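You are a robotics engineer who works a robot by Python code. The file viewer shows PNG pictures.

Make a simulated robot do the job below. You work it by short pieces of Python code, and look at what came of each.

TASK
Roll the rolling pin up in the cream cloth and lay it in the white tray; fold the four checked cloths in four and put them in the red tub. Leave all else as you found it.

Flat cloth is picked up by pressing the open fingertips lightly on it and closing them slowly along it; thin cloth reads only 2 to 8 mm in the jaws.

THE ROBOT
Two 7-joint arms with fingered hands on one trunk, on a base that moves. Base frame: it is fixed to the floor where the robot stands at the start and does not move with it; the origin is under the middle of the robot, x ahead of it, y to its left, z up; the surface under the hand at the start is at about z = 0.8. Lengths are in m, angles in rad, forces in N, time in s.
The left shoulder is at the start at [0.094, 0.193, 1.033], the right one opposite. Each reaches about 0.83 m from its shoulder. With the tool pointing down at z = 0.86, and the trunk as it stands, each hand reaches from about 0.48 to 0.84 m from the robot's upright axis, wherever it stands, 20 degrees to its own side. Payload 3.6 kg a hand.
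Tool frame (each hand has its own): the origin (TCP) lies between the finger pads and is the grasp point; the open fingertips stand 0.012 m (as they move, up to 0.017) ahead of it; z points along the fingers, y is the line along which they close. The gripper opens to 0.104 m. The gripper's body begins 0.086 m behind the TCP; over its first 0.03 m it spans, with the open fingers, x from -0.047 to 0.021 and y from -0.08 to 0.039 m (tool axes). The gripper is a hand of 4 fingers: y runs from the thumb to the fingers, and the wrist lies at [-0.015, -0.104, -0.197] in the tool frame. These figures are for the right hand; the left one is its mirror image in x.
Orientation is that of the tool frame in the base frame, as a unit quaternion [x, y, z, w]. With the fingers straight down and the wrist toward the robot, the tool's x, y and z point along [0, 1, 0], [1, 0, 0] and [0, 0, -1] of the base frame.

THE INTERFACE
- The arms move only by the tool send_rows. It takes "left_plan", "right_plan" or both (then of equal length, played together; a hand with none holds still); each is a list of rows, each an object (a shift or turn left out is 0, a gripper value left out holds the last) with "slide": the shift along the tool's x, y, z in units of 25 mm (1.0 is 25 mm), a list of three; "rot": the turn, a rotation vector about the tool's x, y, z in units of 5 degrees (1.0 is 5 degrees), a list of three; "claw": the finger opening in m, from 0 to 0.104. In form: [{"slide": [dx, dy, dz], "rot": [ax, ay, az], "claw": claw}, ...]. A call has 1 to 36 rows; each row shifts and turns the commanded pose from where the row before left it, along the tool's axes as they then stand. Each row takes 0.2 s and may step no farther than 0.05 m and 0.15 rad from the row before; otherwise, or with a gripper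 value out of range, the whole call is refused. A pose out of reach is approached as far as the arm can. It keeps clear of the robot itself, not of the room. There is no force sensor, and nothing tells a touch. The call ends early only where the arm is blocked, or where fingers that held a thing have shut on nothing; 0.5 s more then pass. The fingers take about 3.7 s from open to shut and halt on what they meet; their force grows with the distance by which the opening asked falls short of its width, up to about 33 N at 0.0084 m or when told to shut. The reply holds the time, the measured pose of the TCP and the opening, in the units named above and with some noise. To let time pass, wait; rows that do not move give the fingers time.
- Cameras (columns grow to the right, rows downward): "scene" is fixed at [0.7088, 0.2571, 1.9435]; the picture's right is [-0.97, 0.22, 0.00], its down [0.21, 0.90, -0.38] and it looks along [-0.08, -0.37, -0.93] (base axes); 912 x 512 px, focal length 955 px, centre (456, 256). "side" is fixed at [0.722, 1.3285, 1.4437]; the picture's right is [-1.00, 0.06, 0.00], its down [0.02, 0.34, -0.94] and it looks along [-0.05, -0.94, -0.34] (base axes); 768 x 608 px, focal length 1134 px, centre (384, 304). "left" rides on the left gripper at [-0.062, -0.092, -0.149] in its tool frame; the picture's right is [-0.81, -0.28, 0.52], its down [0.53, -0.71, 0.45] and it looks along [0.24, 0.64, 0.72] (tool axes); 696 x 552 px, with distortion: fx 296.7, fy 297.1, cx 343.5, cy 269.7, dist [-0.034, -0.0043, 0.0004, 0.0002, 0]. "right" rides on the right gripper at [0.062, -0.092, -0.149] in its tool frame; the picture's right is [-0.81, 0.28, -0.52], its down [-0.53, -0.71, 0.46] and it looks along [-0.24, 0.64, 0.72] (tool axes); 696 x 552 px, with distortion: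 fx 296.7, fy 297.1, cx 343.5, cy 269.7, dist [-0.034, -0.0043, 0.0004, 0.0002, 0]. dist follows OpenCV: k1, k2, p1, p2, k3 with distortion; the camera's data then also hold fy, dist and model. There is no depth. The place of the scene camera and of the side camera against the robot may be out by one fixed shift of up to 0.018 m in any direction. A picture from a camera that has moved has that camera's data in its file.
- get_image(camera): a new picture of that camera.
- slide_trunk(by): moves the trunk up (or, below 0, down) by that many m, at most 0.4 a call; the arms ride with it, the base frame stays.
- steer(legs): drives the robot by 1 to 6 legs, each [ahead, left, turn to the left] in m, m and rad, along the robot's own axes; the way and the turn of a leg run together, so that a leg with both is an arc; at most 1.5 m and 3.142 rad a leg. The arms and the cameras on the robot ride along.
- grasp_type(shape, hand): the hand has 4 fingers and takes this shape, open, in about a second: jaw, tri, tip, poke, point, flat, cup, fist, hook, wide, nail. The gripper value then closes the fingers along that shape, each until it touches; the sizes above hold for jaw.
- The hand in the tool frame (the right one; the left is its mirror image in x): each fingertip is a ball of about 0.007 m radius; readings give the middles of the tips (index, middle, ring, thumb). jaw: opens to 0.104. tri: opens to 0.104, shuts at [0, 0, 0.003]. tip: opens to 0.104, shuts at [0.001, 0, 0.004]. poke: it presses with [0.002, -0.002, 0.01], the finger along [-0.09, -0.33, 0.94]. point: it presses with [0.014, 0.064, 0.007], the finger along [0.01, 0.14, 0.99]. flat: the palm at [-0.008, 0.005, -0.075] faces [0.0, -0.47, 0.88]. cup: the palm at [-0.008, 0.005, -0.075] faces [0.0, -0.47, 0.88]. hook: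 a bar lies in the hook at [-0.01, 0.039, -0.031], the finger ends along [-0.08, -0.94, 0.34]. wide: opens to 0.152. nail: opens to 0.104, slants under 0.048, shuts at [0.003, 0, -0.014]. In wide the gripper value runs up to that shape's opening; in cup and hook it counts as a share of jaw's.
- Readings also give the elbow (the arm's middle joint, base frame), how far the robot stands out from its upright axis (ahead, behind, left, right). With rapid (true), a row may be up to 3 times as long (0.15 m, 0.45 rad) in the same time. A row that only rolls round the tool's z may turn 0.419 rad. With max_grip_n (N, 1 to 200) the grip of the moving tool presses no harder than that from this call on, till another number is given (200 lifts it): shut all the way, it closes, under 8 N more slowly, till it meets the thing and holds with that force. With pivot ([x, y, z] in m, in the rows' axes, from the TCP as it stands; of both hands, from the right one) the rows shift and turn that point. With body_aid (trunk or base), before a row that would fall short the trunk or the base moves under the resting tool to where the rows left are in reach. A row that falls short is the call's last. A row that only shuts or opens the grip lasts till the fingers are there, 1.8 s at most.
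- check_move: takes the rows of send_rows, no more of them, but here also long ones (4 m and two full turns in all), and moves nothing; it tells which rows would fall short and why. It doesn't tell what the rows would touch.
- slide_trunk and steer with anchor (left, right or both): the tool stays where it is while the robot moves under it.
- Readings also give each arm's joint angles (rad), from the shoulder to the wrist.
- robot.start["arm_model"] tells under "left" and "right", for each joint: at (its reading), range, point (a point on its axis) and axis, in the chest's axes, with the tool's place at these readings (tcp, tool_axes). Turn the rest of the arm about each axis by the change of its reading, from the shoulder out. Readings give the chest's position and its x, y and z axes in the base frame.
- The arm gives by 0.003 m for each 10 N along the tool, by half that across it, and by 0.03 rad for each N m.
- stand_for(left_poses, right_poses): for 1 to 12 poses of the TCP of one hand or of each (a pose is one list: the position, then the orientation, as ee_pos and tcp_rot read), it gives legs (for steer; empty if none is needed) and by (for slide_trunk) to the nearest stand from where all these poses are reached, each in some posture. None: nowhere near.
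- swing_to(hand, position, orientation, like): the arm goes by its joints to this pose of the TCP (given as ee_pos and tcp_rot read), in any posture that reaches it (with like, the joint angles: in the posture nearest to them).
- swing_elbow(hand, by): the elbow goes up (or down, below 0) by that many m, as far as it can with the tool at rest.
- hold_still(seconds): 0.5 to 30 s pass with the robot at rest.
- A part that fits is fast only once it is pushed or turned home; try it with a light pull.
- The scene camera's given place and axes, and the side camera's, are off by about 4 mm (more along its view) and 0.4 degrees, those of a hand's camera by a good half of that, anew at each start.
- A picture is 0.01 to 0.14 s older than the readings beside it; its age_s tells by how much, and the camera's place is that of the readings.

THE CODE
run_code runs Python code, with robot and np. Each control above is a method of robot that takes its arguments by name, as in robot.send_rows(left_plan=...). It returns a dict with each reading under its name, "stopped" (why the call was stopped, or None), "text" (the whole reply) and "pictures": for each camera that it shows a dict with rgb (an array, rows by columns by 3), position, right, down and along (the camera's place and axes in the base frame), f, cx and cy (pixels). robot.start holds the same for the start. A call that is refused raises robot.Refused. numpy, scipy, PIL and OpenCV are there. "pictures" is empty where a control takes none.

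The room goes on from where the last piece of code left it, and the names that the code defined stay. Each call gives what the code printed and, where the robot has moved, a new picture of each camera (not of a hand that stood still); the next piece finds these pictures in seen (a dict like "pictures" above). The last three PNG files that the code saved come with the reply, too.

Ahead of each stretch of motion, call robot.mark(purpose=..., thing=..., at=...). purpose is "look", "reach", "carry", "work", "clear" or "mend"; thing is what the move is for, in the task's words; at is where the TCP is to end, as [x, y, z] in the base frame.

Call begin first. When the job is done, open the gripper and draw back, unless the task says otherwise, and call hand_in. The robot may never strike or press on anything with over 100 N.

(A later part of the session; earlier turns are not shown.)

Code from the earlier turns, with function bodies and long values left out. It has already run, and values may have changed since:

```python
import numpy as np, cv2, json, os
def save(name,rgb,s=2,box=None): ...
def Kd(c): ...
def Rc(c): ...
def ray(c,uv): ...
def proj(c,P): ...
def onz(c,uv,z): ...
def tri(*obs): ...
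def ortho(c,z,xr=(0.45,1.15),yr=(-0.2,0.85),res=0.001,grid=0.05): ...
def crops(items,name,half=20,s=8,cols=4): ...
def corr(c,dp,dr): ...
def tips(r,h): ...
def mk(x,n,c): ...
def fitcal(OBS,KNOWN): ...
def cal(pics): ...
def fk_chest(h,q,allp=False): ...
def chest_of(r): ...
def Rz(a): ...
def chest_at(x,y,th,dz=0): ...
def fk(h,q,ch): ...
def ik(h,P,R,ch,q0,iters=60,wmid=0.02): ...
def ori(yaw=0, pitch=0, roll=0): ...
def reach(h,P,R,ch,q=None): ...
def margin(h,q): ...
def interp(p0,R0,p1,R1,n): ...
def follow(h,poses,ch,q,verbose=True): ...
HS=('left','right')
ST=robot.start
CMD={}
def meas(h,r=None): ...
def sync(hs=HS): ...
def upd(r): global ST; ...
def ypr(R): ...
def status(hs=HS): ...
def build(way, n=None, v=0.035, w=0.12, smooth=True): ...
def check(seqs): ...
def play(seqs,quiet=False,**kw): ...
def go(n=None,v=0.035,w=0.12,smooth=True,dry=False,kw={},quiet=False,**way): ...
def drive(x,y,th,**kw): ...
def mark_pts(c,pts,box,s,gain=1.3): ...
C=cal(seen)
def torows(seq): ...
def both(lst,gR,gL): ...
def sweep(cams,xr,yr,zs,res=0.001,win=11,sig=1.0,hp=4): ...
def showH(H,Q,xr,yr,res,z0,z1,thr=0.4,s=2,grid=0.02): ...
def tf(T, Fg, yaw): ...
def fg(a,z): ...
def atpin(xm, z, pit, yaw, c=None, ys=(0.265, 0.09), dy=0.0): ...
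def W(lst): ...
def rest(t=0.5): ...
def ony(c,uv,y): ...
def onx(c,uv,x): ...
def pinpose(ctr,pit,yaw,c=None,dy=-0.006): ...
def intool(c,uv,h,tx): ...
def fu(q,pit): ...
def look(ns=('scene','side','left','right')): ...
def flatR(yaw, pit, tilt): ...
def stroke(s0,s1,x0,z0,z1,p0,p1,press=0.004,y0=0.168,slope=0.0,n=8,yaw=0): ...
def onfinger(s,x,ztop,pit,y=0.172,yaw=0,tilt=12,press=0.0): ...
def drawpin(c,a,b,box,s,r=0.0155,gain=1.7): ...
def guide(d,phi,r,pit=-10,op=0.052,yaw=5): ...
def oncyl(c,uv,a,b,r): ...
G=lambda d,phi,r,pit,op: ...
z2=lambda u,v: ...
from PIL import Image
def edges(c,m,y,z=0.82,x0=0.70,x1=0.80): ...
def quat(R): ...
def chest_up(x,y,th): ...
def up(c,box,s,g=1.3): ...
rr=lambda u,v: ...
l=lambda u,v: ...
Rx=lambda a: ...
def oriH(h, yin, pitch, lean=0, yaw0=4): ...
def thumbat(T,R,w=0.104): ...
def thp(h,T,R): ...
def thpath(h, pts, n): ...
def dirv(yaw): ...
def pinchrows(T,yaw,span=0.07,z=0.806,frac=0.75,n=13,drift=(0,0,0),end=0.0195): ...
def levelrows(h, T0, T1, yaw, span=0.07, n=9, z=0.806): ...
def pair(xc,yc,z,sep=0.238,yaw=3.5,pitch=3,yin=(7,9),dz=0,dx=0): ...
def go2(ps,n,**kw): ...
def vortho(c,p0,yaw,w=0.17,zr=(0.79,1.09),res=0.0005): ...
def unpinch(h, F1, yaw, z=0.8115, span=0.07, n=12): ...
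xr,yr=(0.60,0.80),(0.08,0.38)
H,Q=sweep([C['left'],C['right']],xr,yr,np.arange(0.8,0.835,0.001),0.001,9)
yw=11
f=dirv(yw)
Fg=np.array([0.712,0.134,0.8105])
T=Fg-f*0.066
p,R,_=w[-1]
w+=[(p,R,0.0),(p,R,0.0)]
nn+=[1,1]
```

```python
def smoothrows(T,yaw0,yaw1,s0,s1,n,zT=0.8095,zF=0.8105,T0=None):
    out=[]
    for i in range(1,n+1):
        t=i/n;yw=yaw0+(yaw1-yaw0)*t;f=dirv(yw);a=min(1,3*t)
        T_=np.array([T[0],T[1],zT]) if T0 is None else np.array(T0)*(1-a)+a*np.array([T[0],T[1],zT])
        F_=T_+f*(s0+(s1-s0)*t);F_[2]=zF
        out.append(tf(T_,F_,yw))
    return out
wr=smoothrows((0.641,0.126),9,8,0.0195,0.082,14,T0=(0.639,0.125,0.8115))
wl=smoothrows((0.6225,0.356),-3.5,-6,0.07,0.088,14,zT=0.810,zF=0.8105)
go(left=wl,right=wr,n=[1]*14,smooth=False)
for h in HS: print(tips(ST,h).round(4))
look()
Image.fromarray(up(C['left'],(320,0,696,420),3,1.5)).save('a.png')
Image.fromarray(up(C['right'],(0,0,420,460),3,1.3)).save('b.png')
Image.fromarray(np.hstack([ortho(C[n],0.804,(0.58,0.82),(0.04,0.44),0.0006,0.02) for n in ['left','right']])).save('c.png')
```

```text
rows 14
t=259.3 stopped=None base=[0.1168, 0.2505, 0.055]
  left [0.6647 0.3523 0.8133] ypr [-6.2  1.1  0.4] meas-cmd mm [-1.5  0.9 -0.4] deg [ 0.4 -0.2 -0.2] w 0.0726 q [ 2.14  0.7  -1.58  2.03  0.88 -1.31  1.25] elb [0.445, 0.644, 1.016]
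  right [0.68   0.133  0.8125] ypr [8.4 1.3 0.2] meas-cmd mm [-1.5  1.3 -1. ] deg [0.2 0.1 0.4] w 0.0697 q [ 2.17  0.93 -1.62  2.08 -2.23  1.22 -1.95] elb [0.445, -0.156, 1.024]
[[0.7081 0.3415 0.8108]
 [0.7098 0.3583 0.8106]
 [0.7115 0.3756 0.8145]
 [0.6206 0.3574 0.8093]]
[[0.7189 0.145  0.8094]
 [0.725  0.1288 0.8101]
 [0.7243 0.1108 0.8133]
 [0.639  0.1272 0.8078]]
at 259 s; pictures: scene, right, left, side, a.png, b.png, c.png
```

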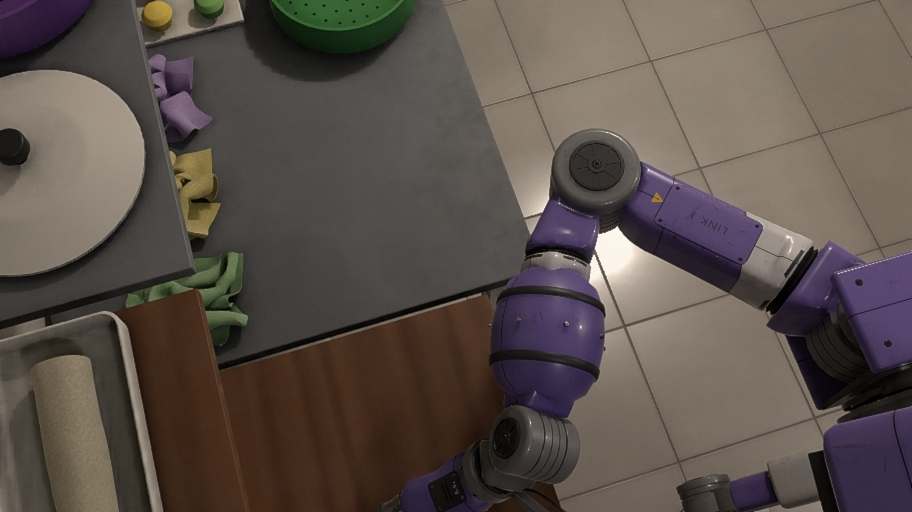

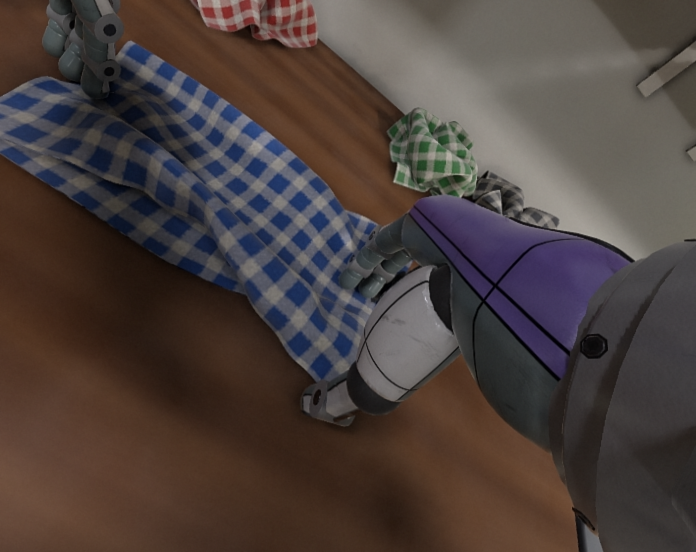

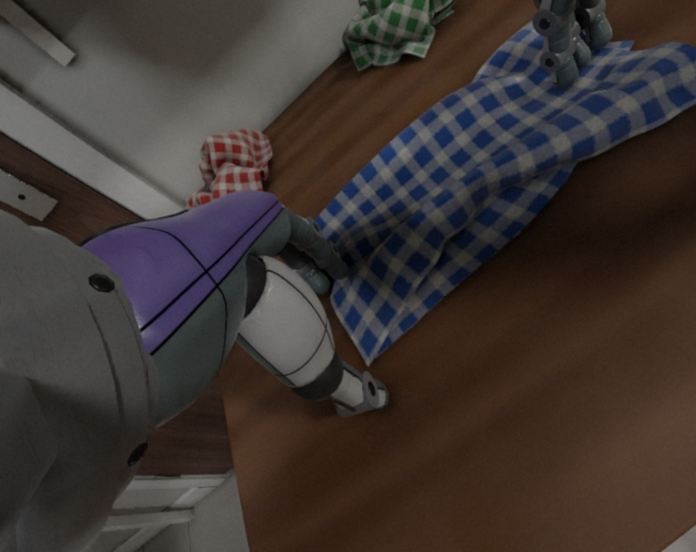

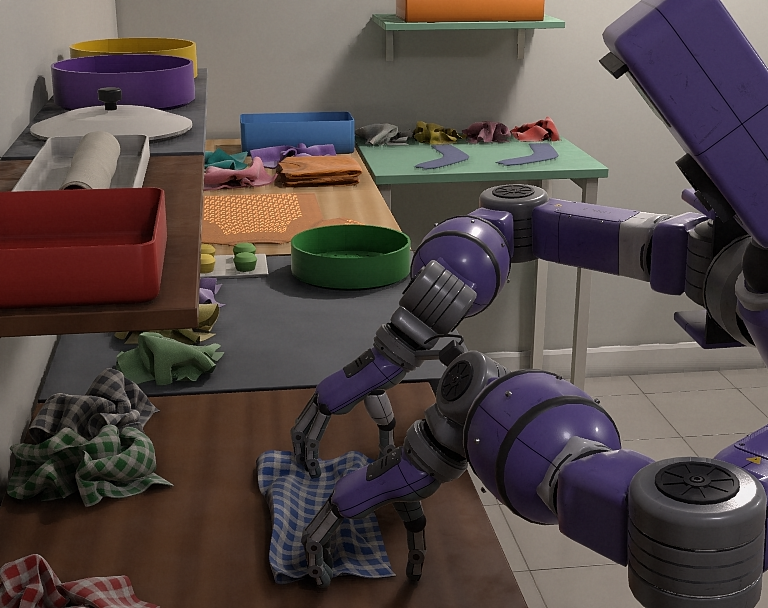

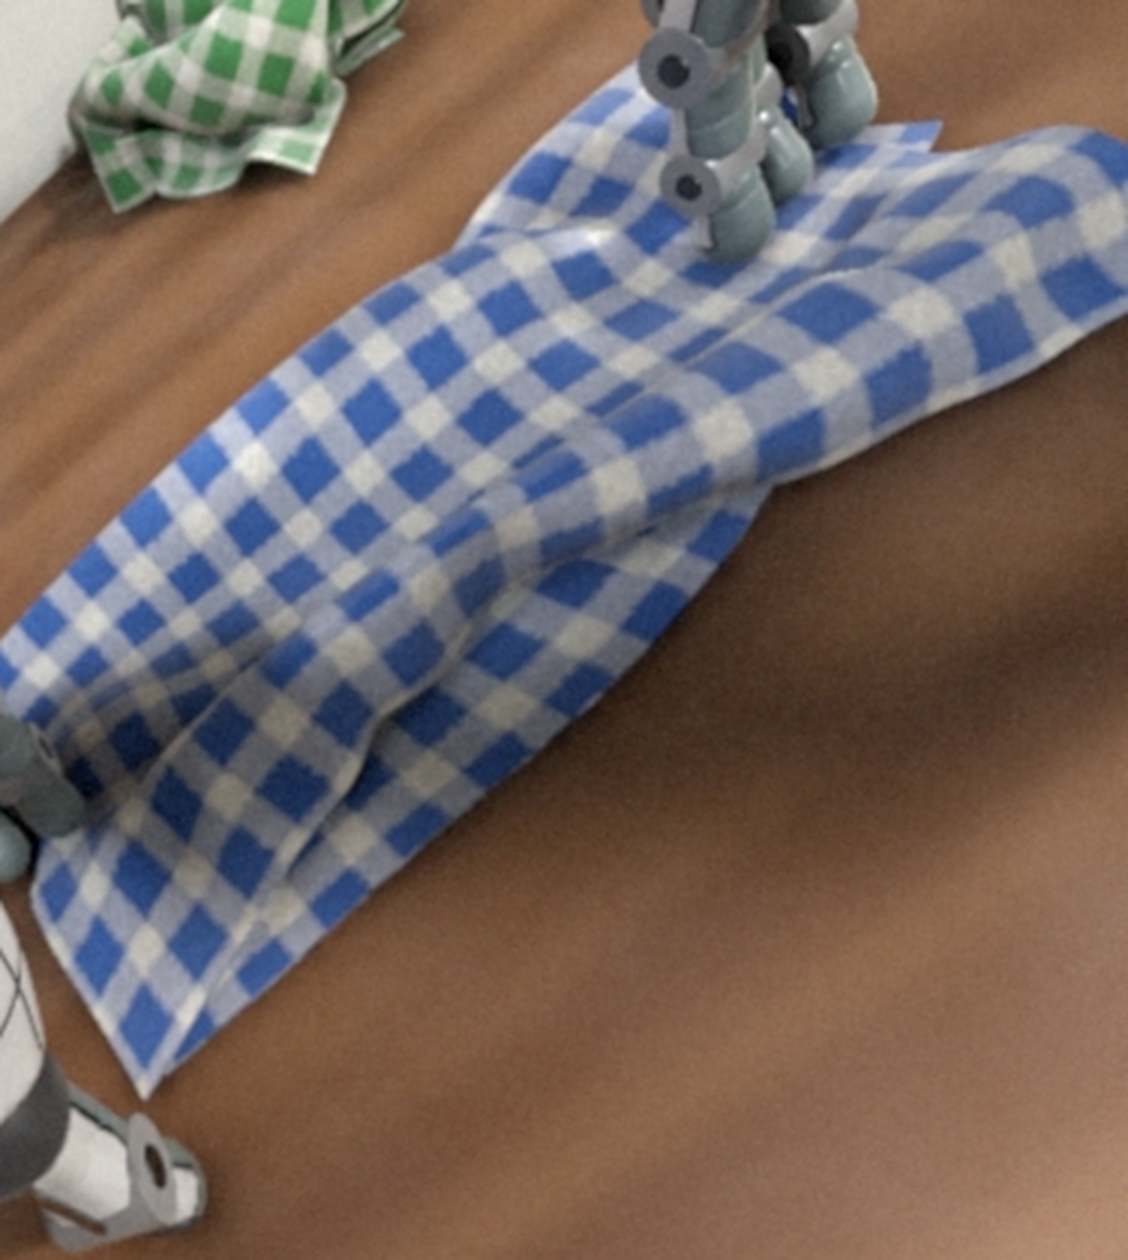

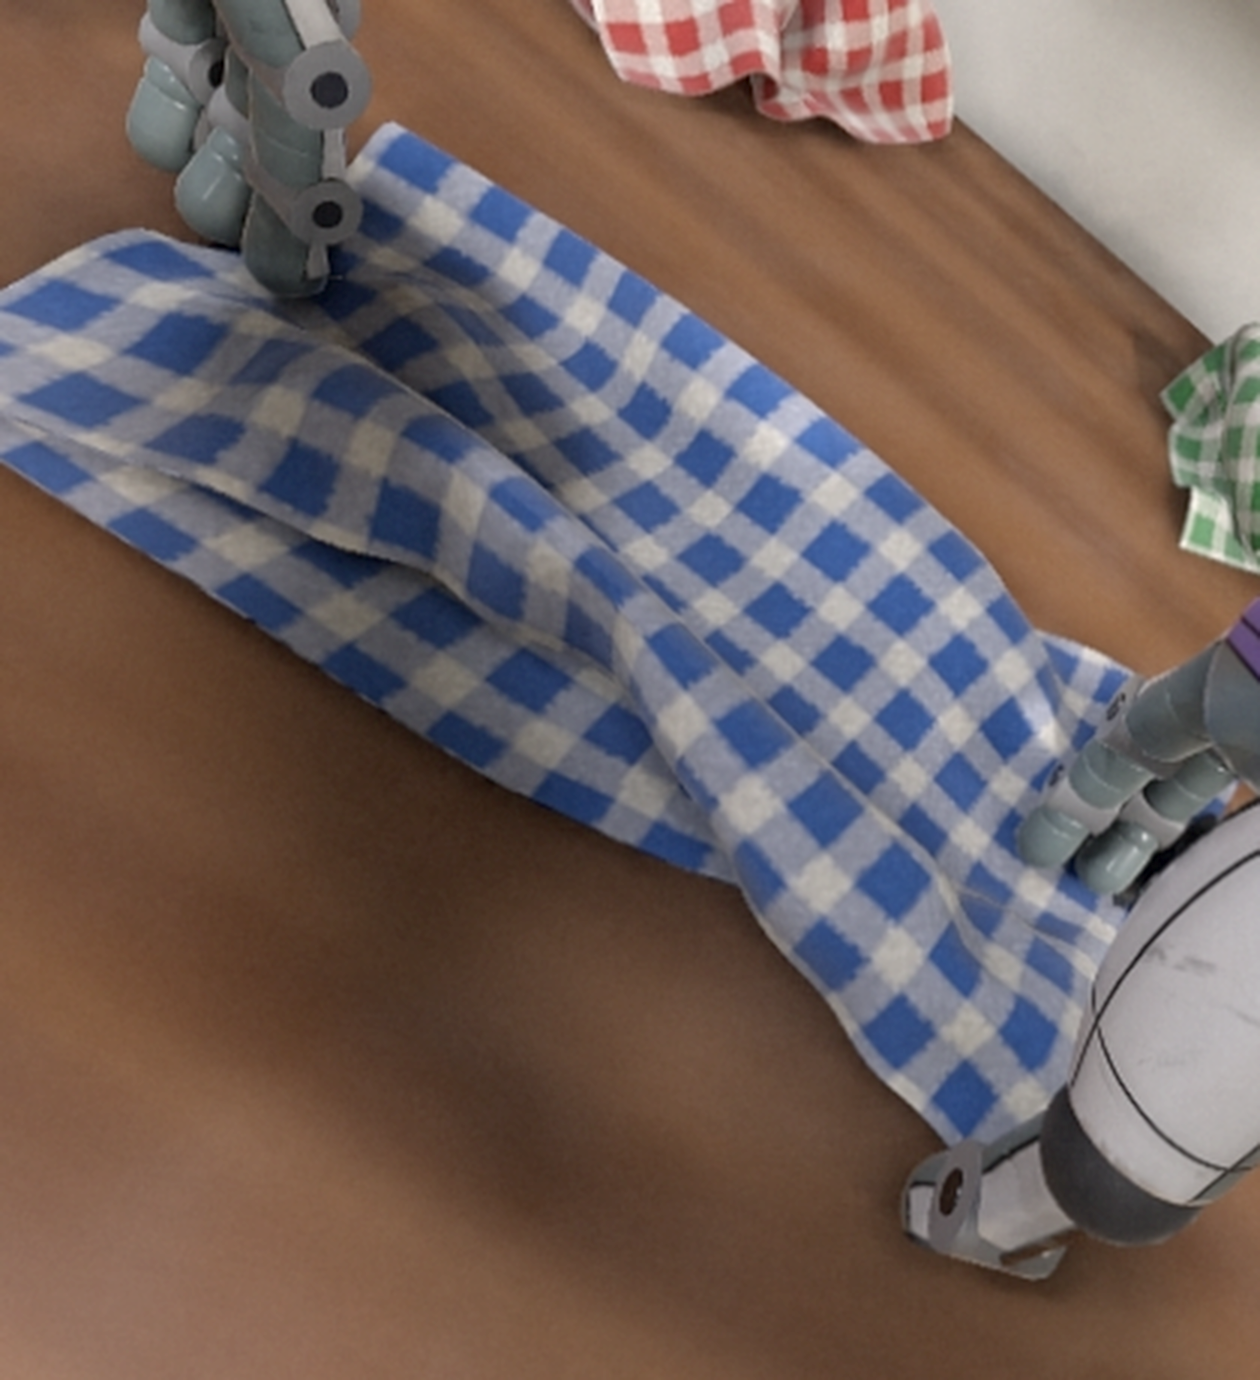

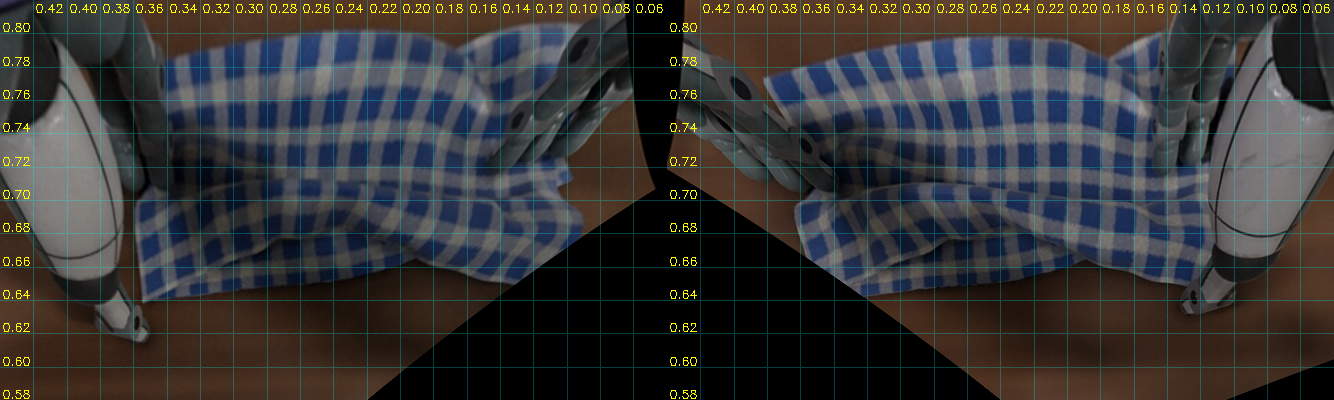

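```python
xr,yr=(0.62,0.82),(0.08,0.38)
H,Q=sweep([C['left'],C['right']],xr,yr,np.arange(0.8,0.835,0.001),0.001,9)
Image.fromarray(showH(H,Q,xr,yr,0.001,0.8,0.835,0.4,4)).save('a.png')
Image.fromarray(up(C['side'],(240,420,440,600),6,1.3)).save('b.png')
Image.fromarray(np.hstack([ortho(C[n],0.815,(0.62,0.82),(0.08,0.38),0.0004,0.02) for n in ['left','right']])).save('c.png')
```

```text
at 259 s; pictures: a.png, b.png, c.png
```

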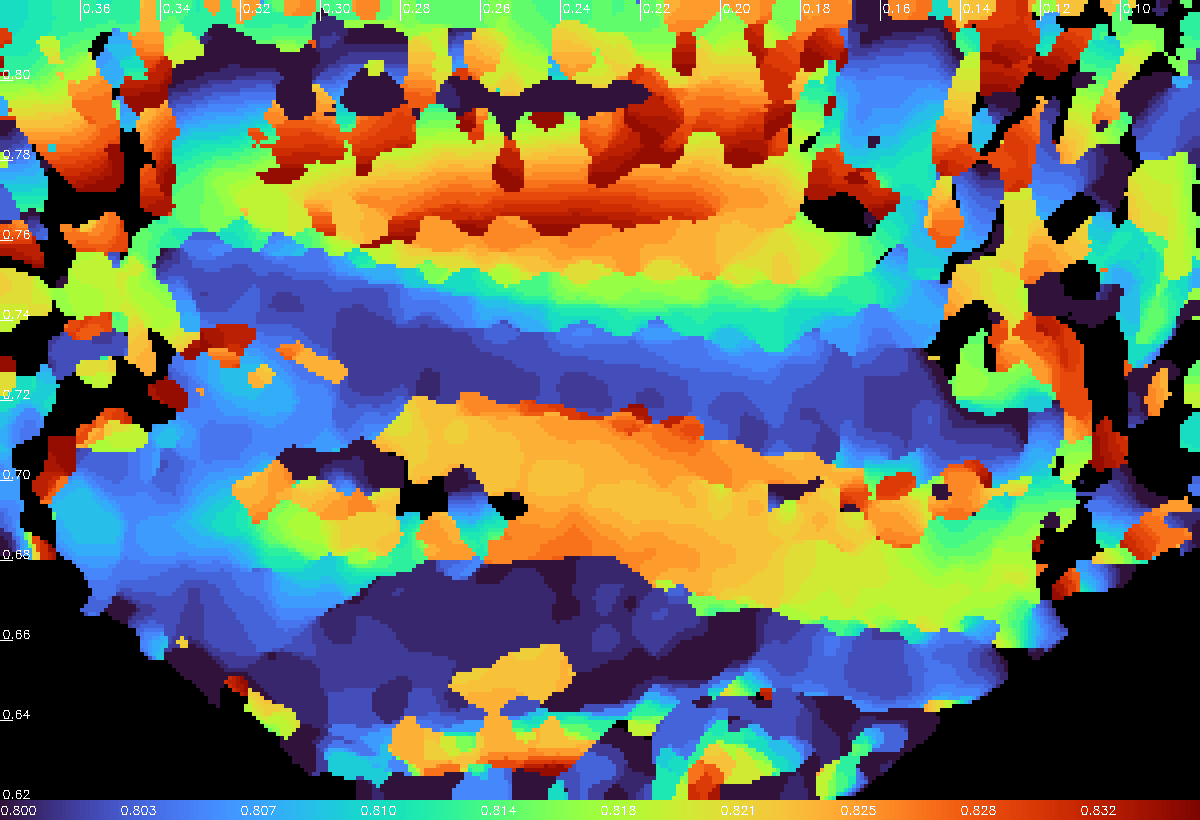

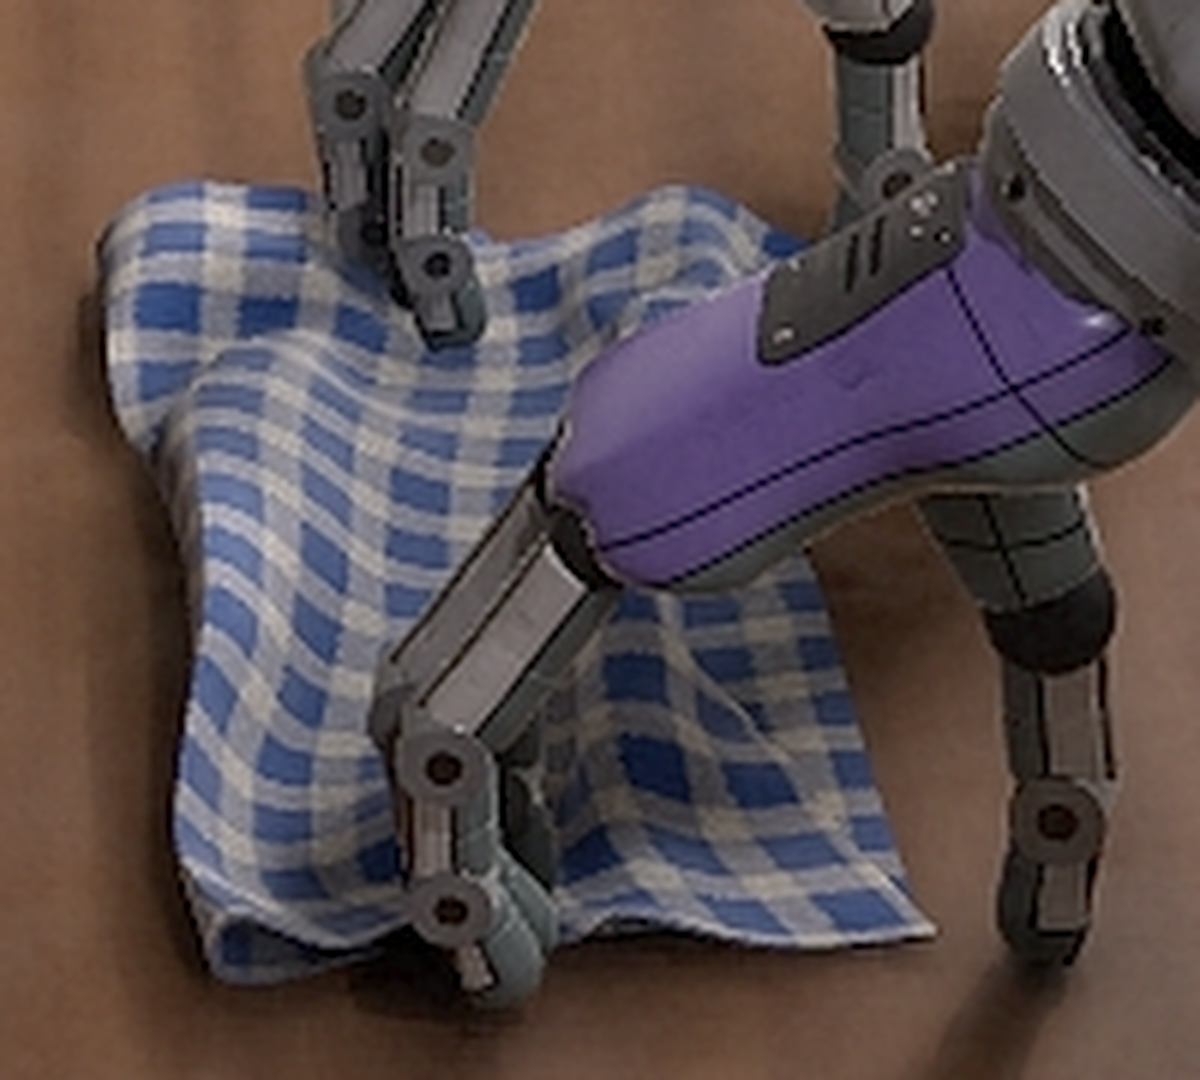

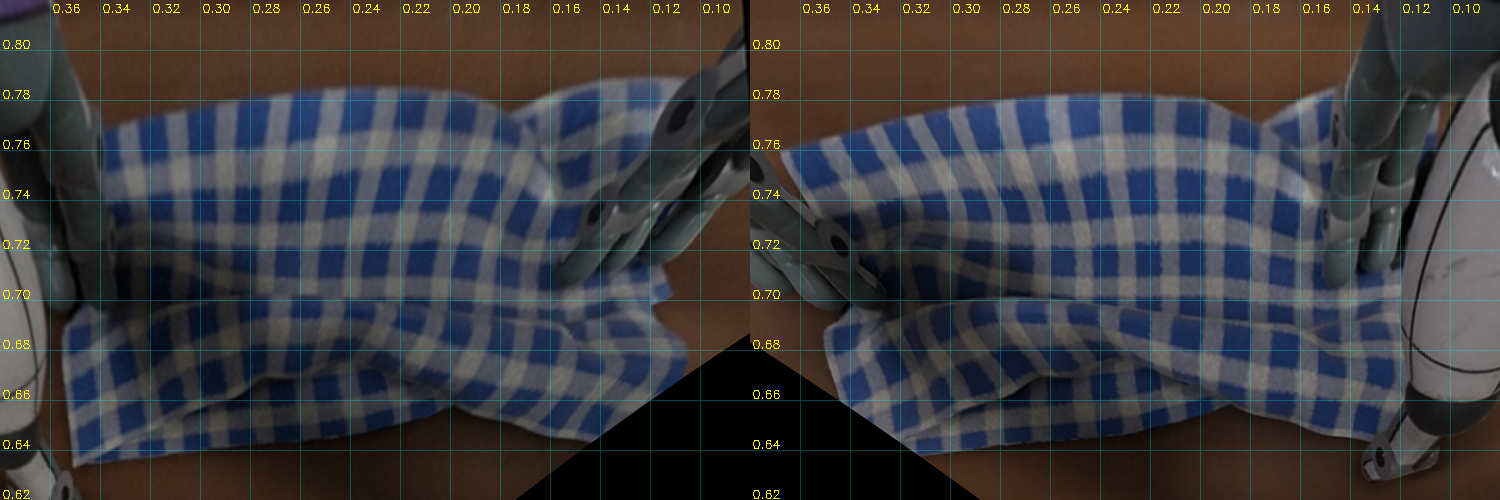

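```python
robot.mark(purpose='mend',thing='blue checked cloth, skewed fold',at=[0.70,0.225,1.03])
def ridge(T0,F0,T1,yaw,n=11):
    f=dirv(yaw);T0=np.array(T0,float);F0=np.array(F0,float);T1=np.array(T1,float);F1=T1+f*0.0195;F1[2]=F0[2];out=[]
    for i in range(1,n+1):
        t=i/n;out.append(tf(T0+(T1-T0)*t,F0+(F1-F0)*t,yaw))
    p,R,_=out[-1];return out+[(p,R,0.0),(p,R,0.0)]
yl,yr_=-6,10
TLa=np.array([0.656,0.314,0.8135]);FLa=TLa+dirv(yl)*0.066;FLa[2]=0.8125
TRa=np.array([0.646,0.129,0.8115]);FRa=TRa+dirv(yr_)*0.066;FRa[2]=0.8125
u=np.array([0,0,1.])
wl=[(CMD['left'][0]+u*0.02,None,None),tf(TLa+u*0.016,FLa+u*0.018,yl),tf(TLa,FLa,yl)]+ridge(TLa,FLa,TLa+dirv(yl)*0.027-u*0.001,yl)
wr=[(CMD['right'][0]+u*0.015,None,None),tf(TRa+u*0.012,FRa+u*0.012,yr_),tf(TRa,FRa,yr_)]+ridge(TRa,FRa,TRa+dirv(yr_)*0.027+u*0.001,yr_)
go(left=wl,right=wr,n=[2,3,2]+[1]*13,smooth=False)
pl,pr=CMD['left'][0],CMD['right'][0]
go(left=[(pl+u*0.012,ori(yl,2)),(pl+u*0.06+[0.005,0,0],ori(yl,5))],right=[(pr+u*0.012,ori(yr_,2)),(pr+u*0.06+[0.01,0,0],ori(yr_,5))],n=[2,3])
print([ST[h+'_fingertips'] for h in HS])
look()
Image.fromarray(up(C['side'],(220,380,460,608),5,1.3)).save('c.png')
```

```text
rows 20
t=265.2 stopped=None base=[0.1168, 0.2505, 0.055]
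  left [0.6904 0.3104 0.814 ] ypr [-6.1  2.7  0.4] meas-cmd mm [-2.   0.2 -2. ] deg [ 0.4  0.2 -0.1] w 0.0 q [ 2.14  0.56 -1.57  1.9   0.85 -1.32  1.27] elb [0.472, 0.605, 1.013]
  right [0.6799 0.1368 0.8144] ypr [10.4  2.4  0.2] meas-cmd mm [-2.1  1.4 -1.6] deg [0.1 0.5 0.4] w 0.0011 q [ 2.18  0.94 -1.63  2.09 -2.24  1.18 -1.97] elb [0.443, -0.1569, 1.0261]
rows 5
t=267.0 stopped=None base=[0.1167, 0.2505, 0.055]
  left [0.6954 0.3108 0.8735] ypr [-6.1  4.7  0.1] meas-cmd mm [-2.   0.6 -2.5] deg [ 0.1  0.3 -0.1] w 0.0 q [ 2.24  0.56 -1.52  1.91  0.94 -1.36  1.24] elb [0.471, 0.607, 1.044]
  right [0.6905 0.1367 0.8736] ypr [10.5  4.7  0.3] meas-cmd mm [-1.5  1.3 -2.4] deg [0.2 0.4 0.5] w 0.0011 q [ 2.28  0.94 -1.56  2.08 -2.13  1.24 -2.03] elb [0.442, -0.158, 1.048]
[[[-0.005, 0.0089, 0.0025], [0.0106, -0.0017, 0.0035], [0.0278, 0.0004, 0.0013], [-0.0023, -0.0033, 0.0009]], [[0.0077, 0.0075, 0.0041], [-0.0121, 0.0088, 0.0034], [-0.0261, 0.0029, 0.0003], [-0.0018, 0.0029, -0.0027]]]
at 267 s; pictures: scene, right, left, side, c.png
```

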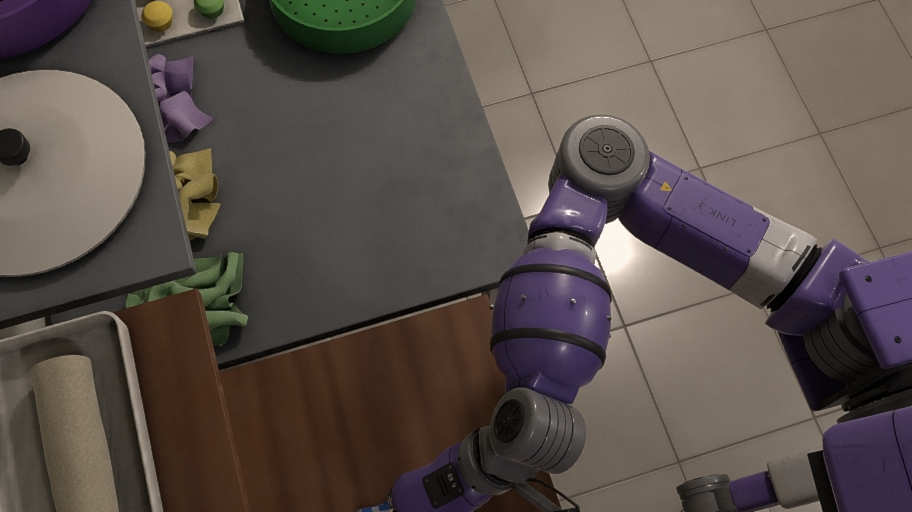

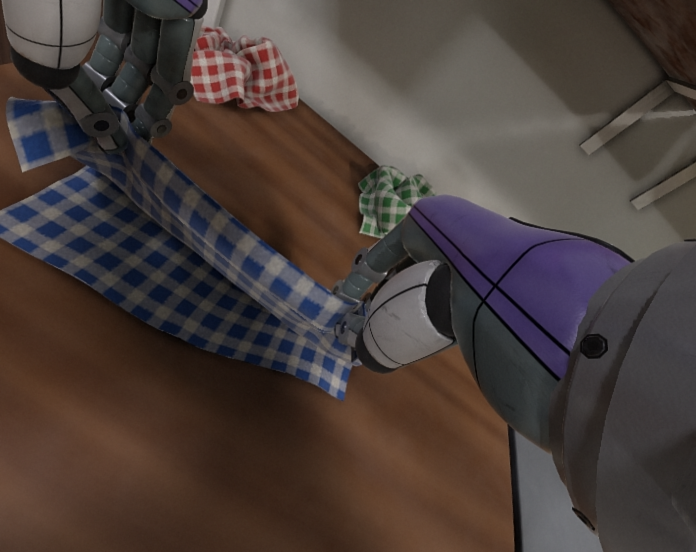

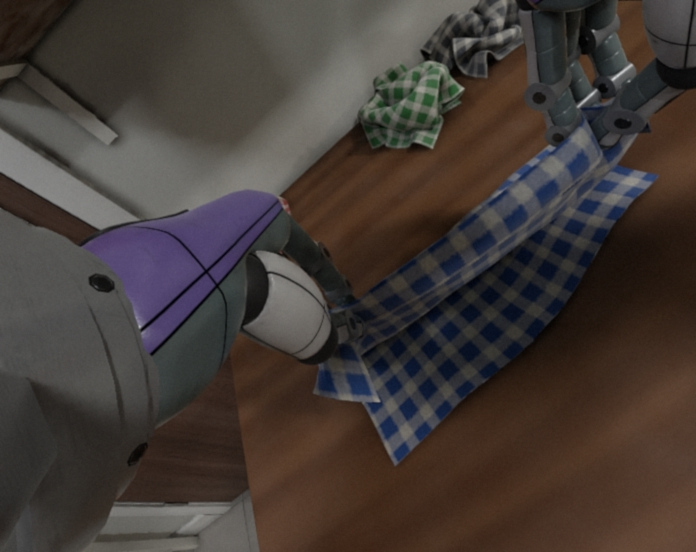

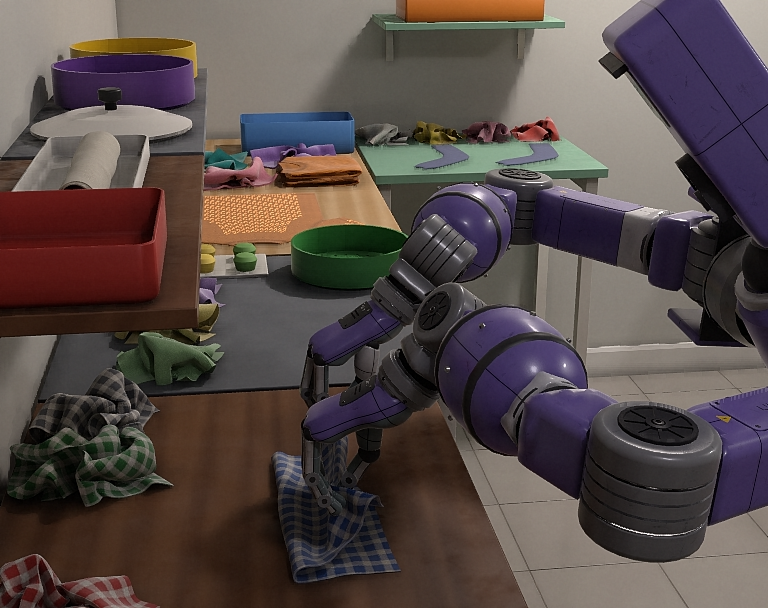

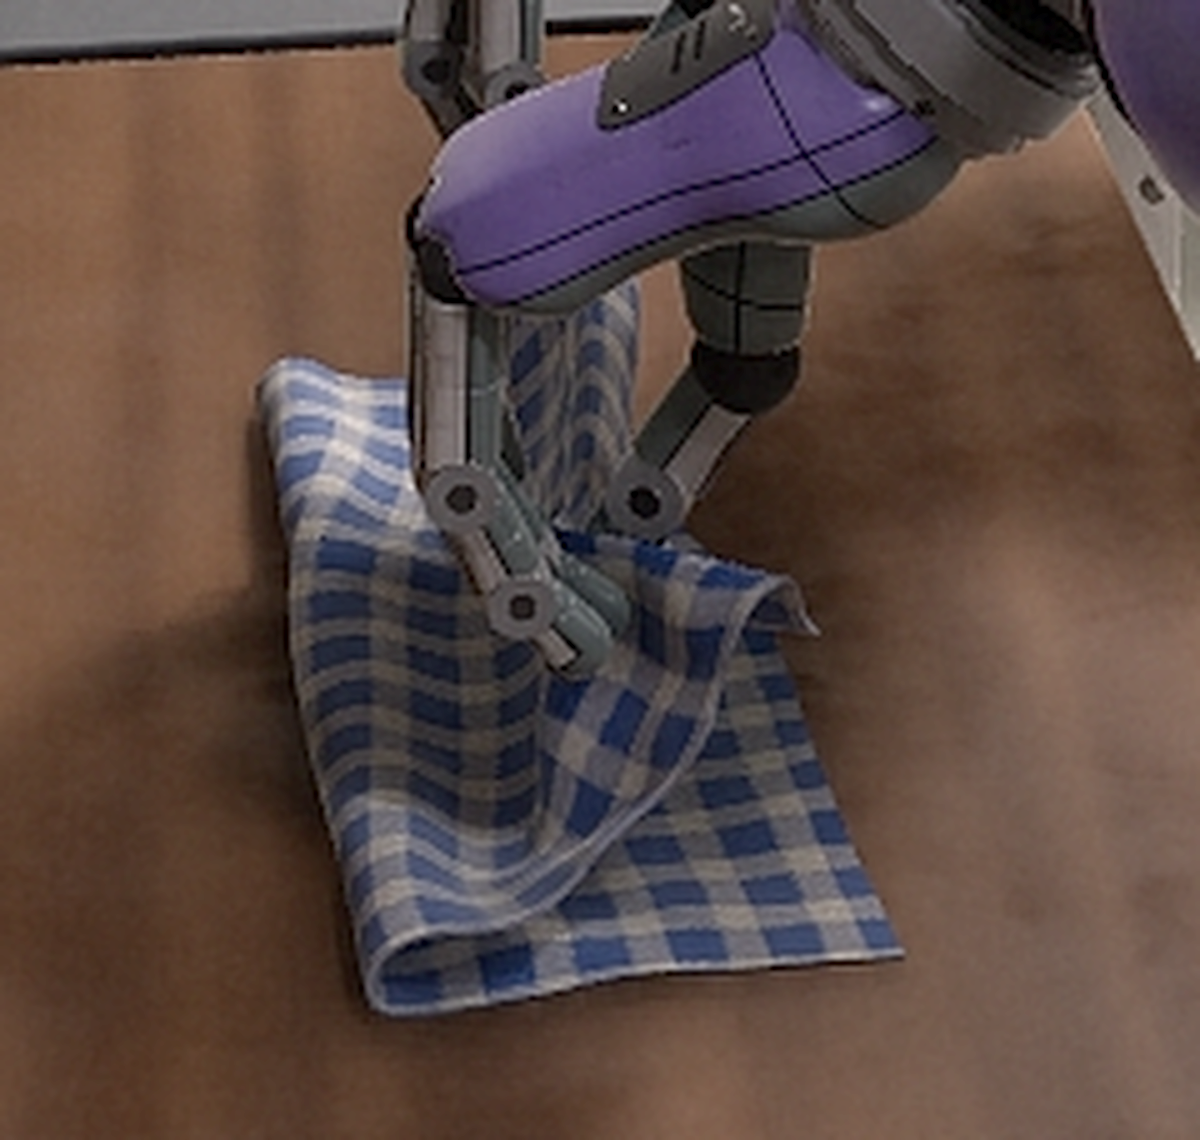

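```python
k=dict(sep=0.179,yin=(8,7),dx=0.004)
ps=[pair(0.725,0.225,0.95,pitch=10,**k),pair(0.772,0.228,1.025,pitch=17,**k),pair(0.780,0.228,1.034,pitch=18,**k)]
s=go2(ps,[3,4,2],dry=True); play(s)
look()
Image.fromarray(up(C['side'],(150,230,430,608),3,1.3)).save('c.png')
```

```text
rows 9 every row is in reach
left fingertips at the last pose, as now bent (base frame): [[0.785, 0.311, 1.031], [0.776, 0.328, 1.028], [0.778, 0.345, 1.03], [0.773, 0.315, 1.029]]
right fingertips at the last pose, as now bent (base frame): [[0.79, 0.149, 1.03], [0.795, 0.129, 1.03], [0.791, 0.113, 1.032], [0.785, 0.138, 1.034]]
rows 9
t=269.4 stopped=None base=[0.1168, 0.2505, 0.055]
  left [0.7757 0.3165 1.0312] ypr [-4.7 17.6  0.4] meas-cmd mm [-0.8 -1.  -2.8] deg [ 0.4  0.4 -0. ] w 0.0 q [ 2.43  0.47 -1.39  1.61  0.98 -1.34  1.03] elb [0.475, 0.581, 1.104]
  right [0.7831 0.1396 1.0318] ypr [10.6 17.7  0.3] meas-cmd mm [-0.4  1.1 -2.2] deg [0.2 0.4 0.2] w 0.0011 q [ 2.47  0.8  -1.44  1.72 -2.04  1.2  -2.27] elb [0.462, -0.125, 1.1]
at 272 s; pictures: scene, right, left, side, c.png
```

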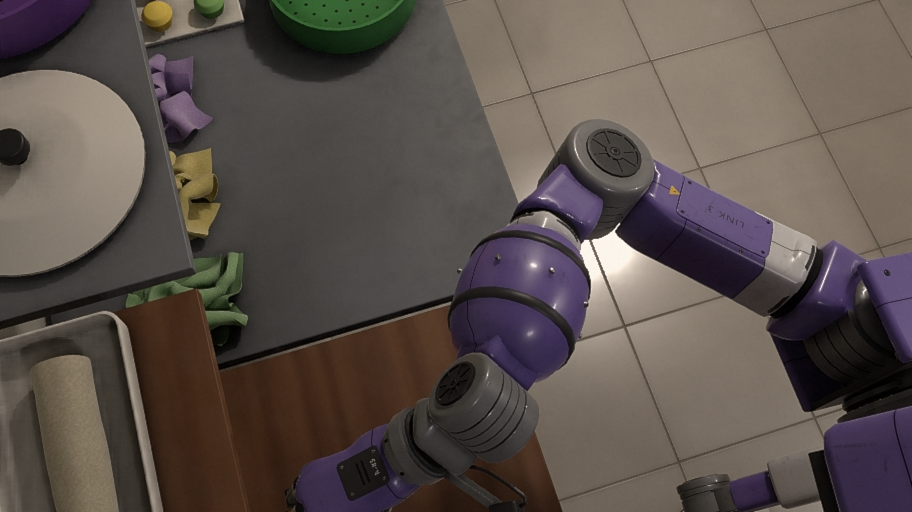

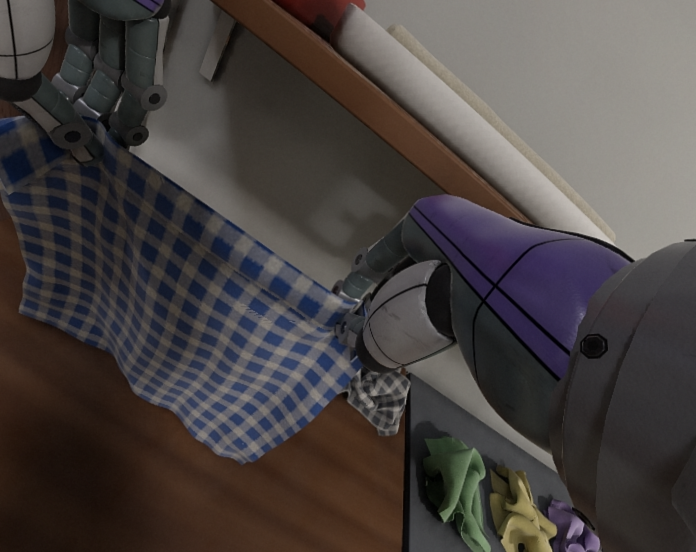

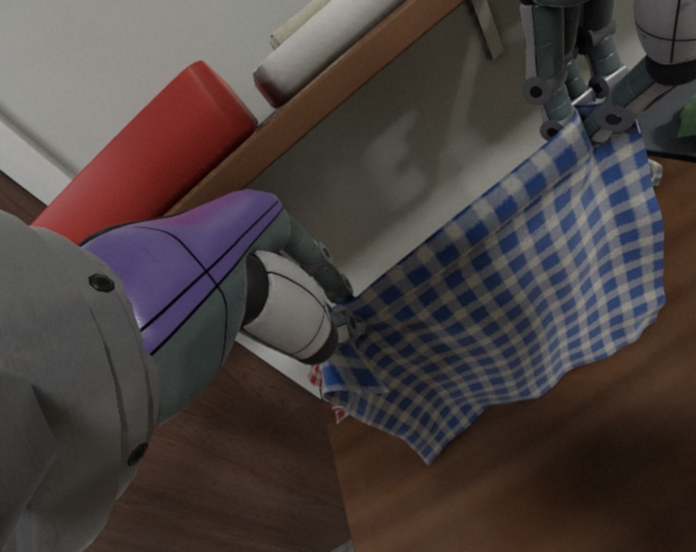

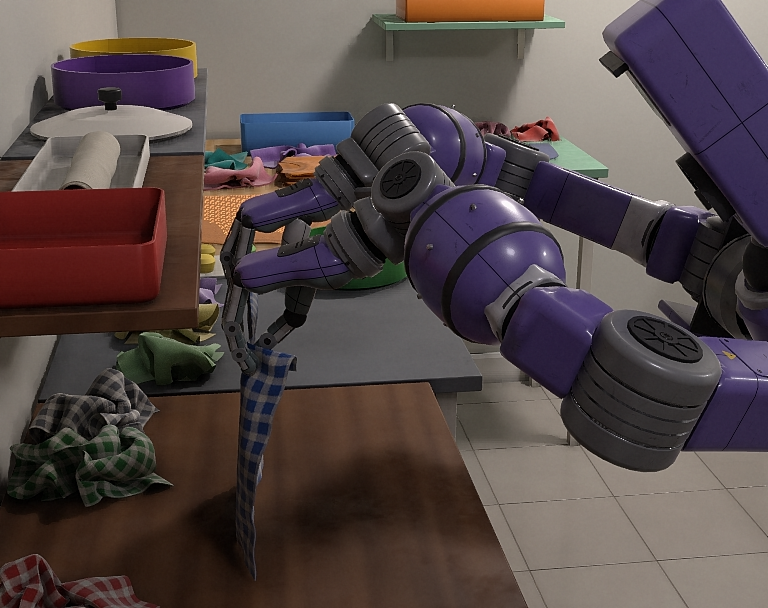

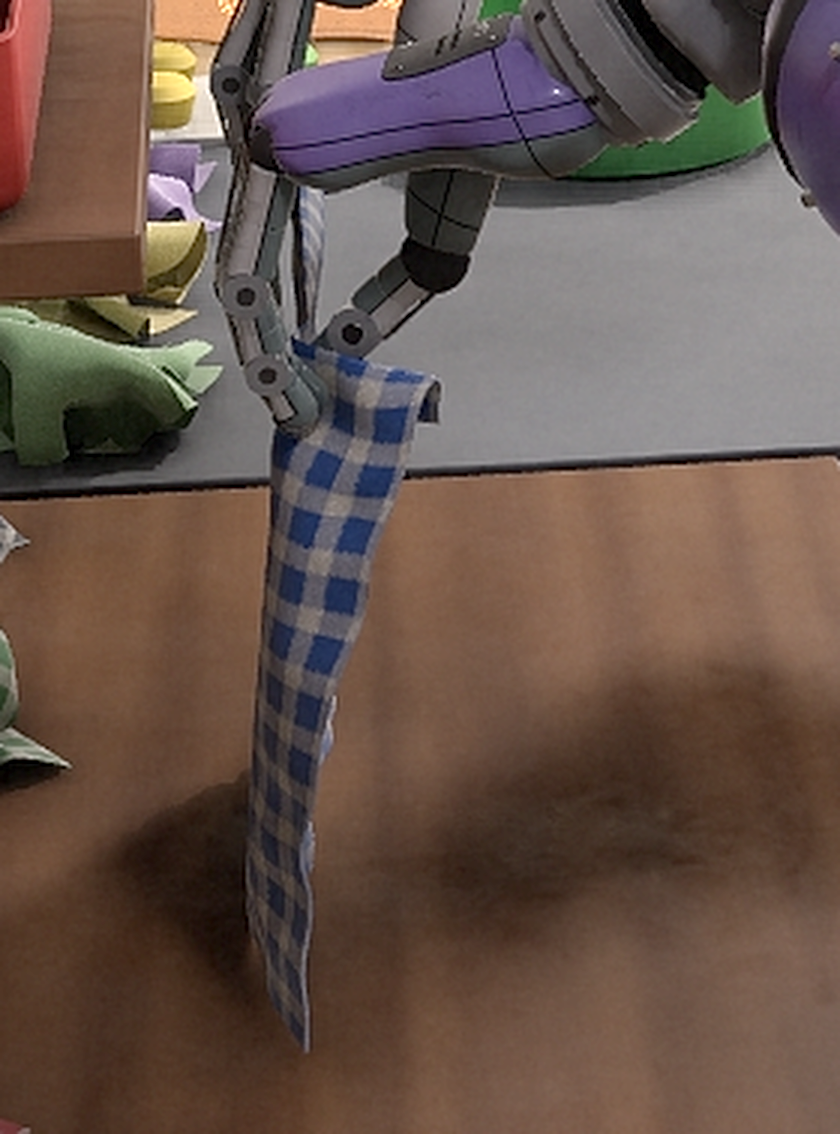

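```python
L,Rr,S=C['left'],C['right'],C['side']
print('BL',tri((L,(428,464)),(S,(255,580)),(Rr,(20,312))))
print('BR',tri((Rr,(242,464)),(L,(665,303))))
k=dict(sep=0.179,yin=(8,7),dx=0.004)
ps=[pair(0.792,0.229,1.04,pitch=22,**k),pair(0.783,0.228,1.018,pitch=18,**k),pair(0.755,0.227,0.998,pitch=14,**k),pair(0.70,0.224,0.945,pitch=8,**k),pair(0.635,0.22,0.878,pitch=0,**k),pair(0.588,0.217,0.826,pitch=-7,**k)]
s=go2(ps,[2,2,2,4,4,4],dry=True)
ch=chest_of(ST)
for h,i in (('left',0),('right',1)): follow(h,[p[i] for p in ps[-2:]],ch,np.array(ST[h+'_joint angles']))
```

```text
BL (array([0.7797, 0.3679, 0.8111]), array([0.0004, 0.0006, 0.0002]))
BR (array([0.7646, 0.121 , 0.8727]), array([0.0026, 0.0026]))
rows 18 every row is in reach
left fingertips at the last pose, as now bent (base frame): [[0.592, 0.301, 0.82], [0.581, 0.318, 0.821], [0.585, 0.335, 0.823], [0.58, 0.305, 0.823]]
right fingertips at the last pose, as now bent (base frame): [[0.594, 0.138, 0.82], [0.6, 0.118, 0.819], [0.597, 0.102, 0.824], [0.593, 0.127, 0.826]]
  left [0.632 0.309 0.878] err=0.000 worst=0.000 q=[ 2.27  0.59 -1.5   2.09  1.04 -1.5   1.37] min margin 0.42@4 elbow=[0.47 0.61 1.05]
  left [0.585 0.306 0.826] err=0.000 worst=0.000 q=[ 2.24  0.59 -1.61  2.18  1.07 -1.48  1.49] min margin 0.33@4 elbow=[0.47 0.61 1.04]
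  right [0.638 0.131 0.878] err=0.000 worst=0.000 q=[ 2.24  0.99 -1.47  2.21 -2.05  1.38 -2.01] min margin 0.30@4 elbow=[ 0.43 -0.17  1.04]
  right [0.591 0.128 0.826] err=0.000 worst=0.000 q=[ 2.17  1.02 -1.53  2.31 -2.06  1.39 -1.94] min margin 0.20@4 elbow=[ 0.42 -0.18  1.03]
at 272 s; pictures: scene, side
```

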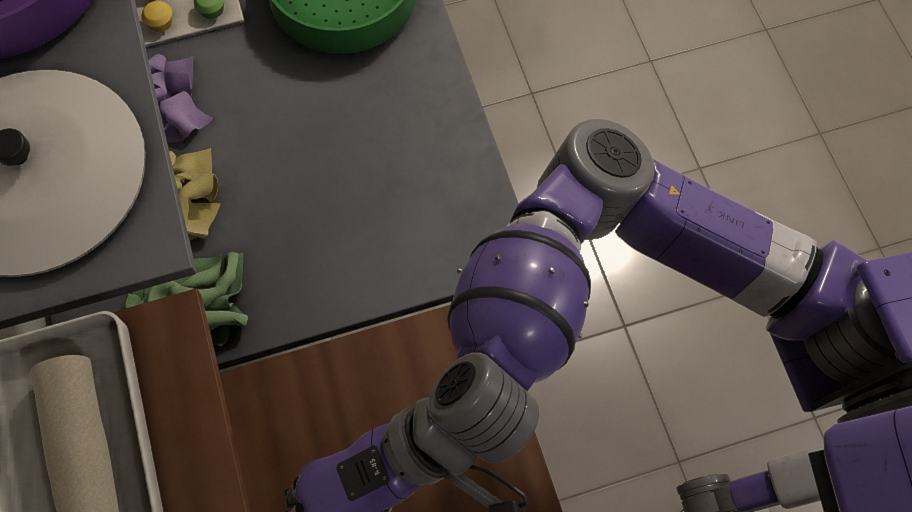

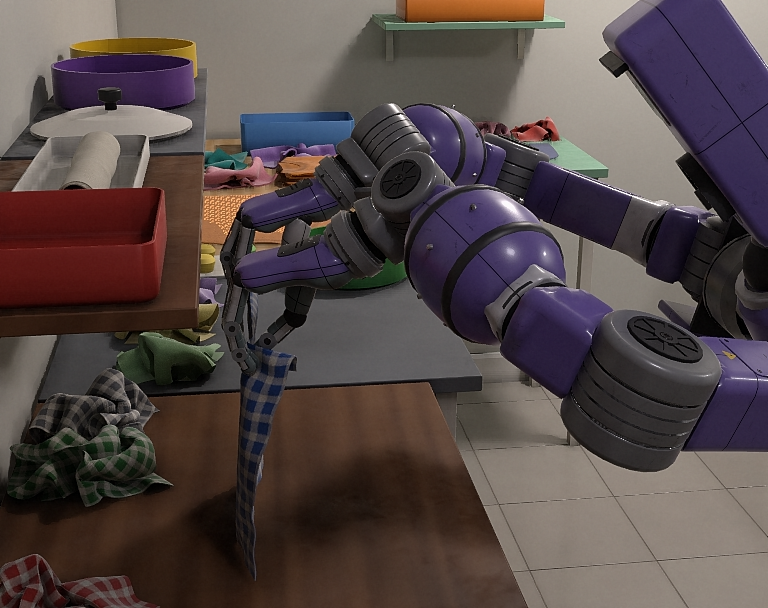

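```python
ps=[pair(0.792,0.229,1.039,pitch=22,**k),pair(0.781,0.228,1.024,pitch=18,**k),pair(0.752,0.227,1.003,pitch=14,**k),pair(0.70,0.224,0.952,pitch=8,**k),pair(0.635,0.22,0.882,pitch=0,**k),pair(0.590,0.217,0.832,pitch=-5,**k)]
go2(ps,[2,2,2,4,4,4])
look()
Image.fromarray(up(C['side'],(200,400,520,608),4,1.3)).save('c.png')
Image.fromarray(np.hstack([ortho(C[n],0.802,(0.5,0.86),(0.02,0.42),0.0006,0.02) for n in ['left','right']])).save('a.png')
```

```text
rows 18
t=275.8 stopped=None base=[0.1168, 0.2505, 0.055]
  left [0.585  0.3065 0.8296] ypr [-4.5 -5.   0.3] meas-cmd mm [-1.5  0.  -2.4] deg [ 0.3  0.  -0.1] w 0.0 q [ 2.19  0.59 -1.55  2.21  1.02 -1.54  1.48] elb [0.466, 0.615, 1.03]
  right [0.5916 0.1289 0.8305] ypr [10.7 -5.2  0.3] meas-cmd mm [-1.9  1.4 -1.5] deg [0.3 0.2 0.1] w 0.0009 q [ 2.25  1.04 -1.61  2.34 -2.07  1.35 -1.91] elb [0.42, -0.178, 1.04]
at 276 s; pictures: scene, right, left, side, c.png, a.png
```

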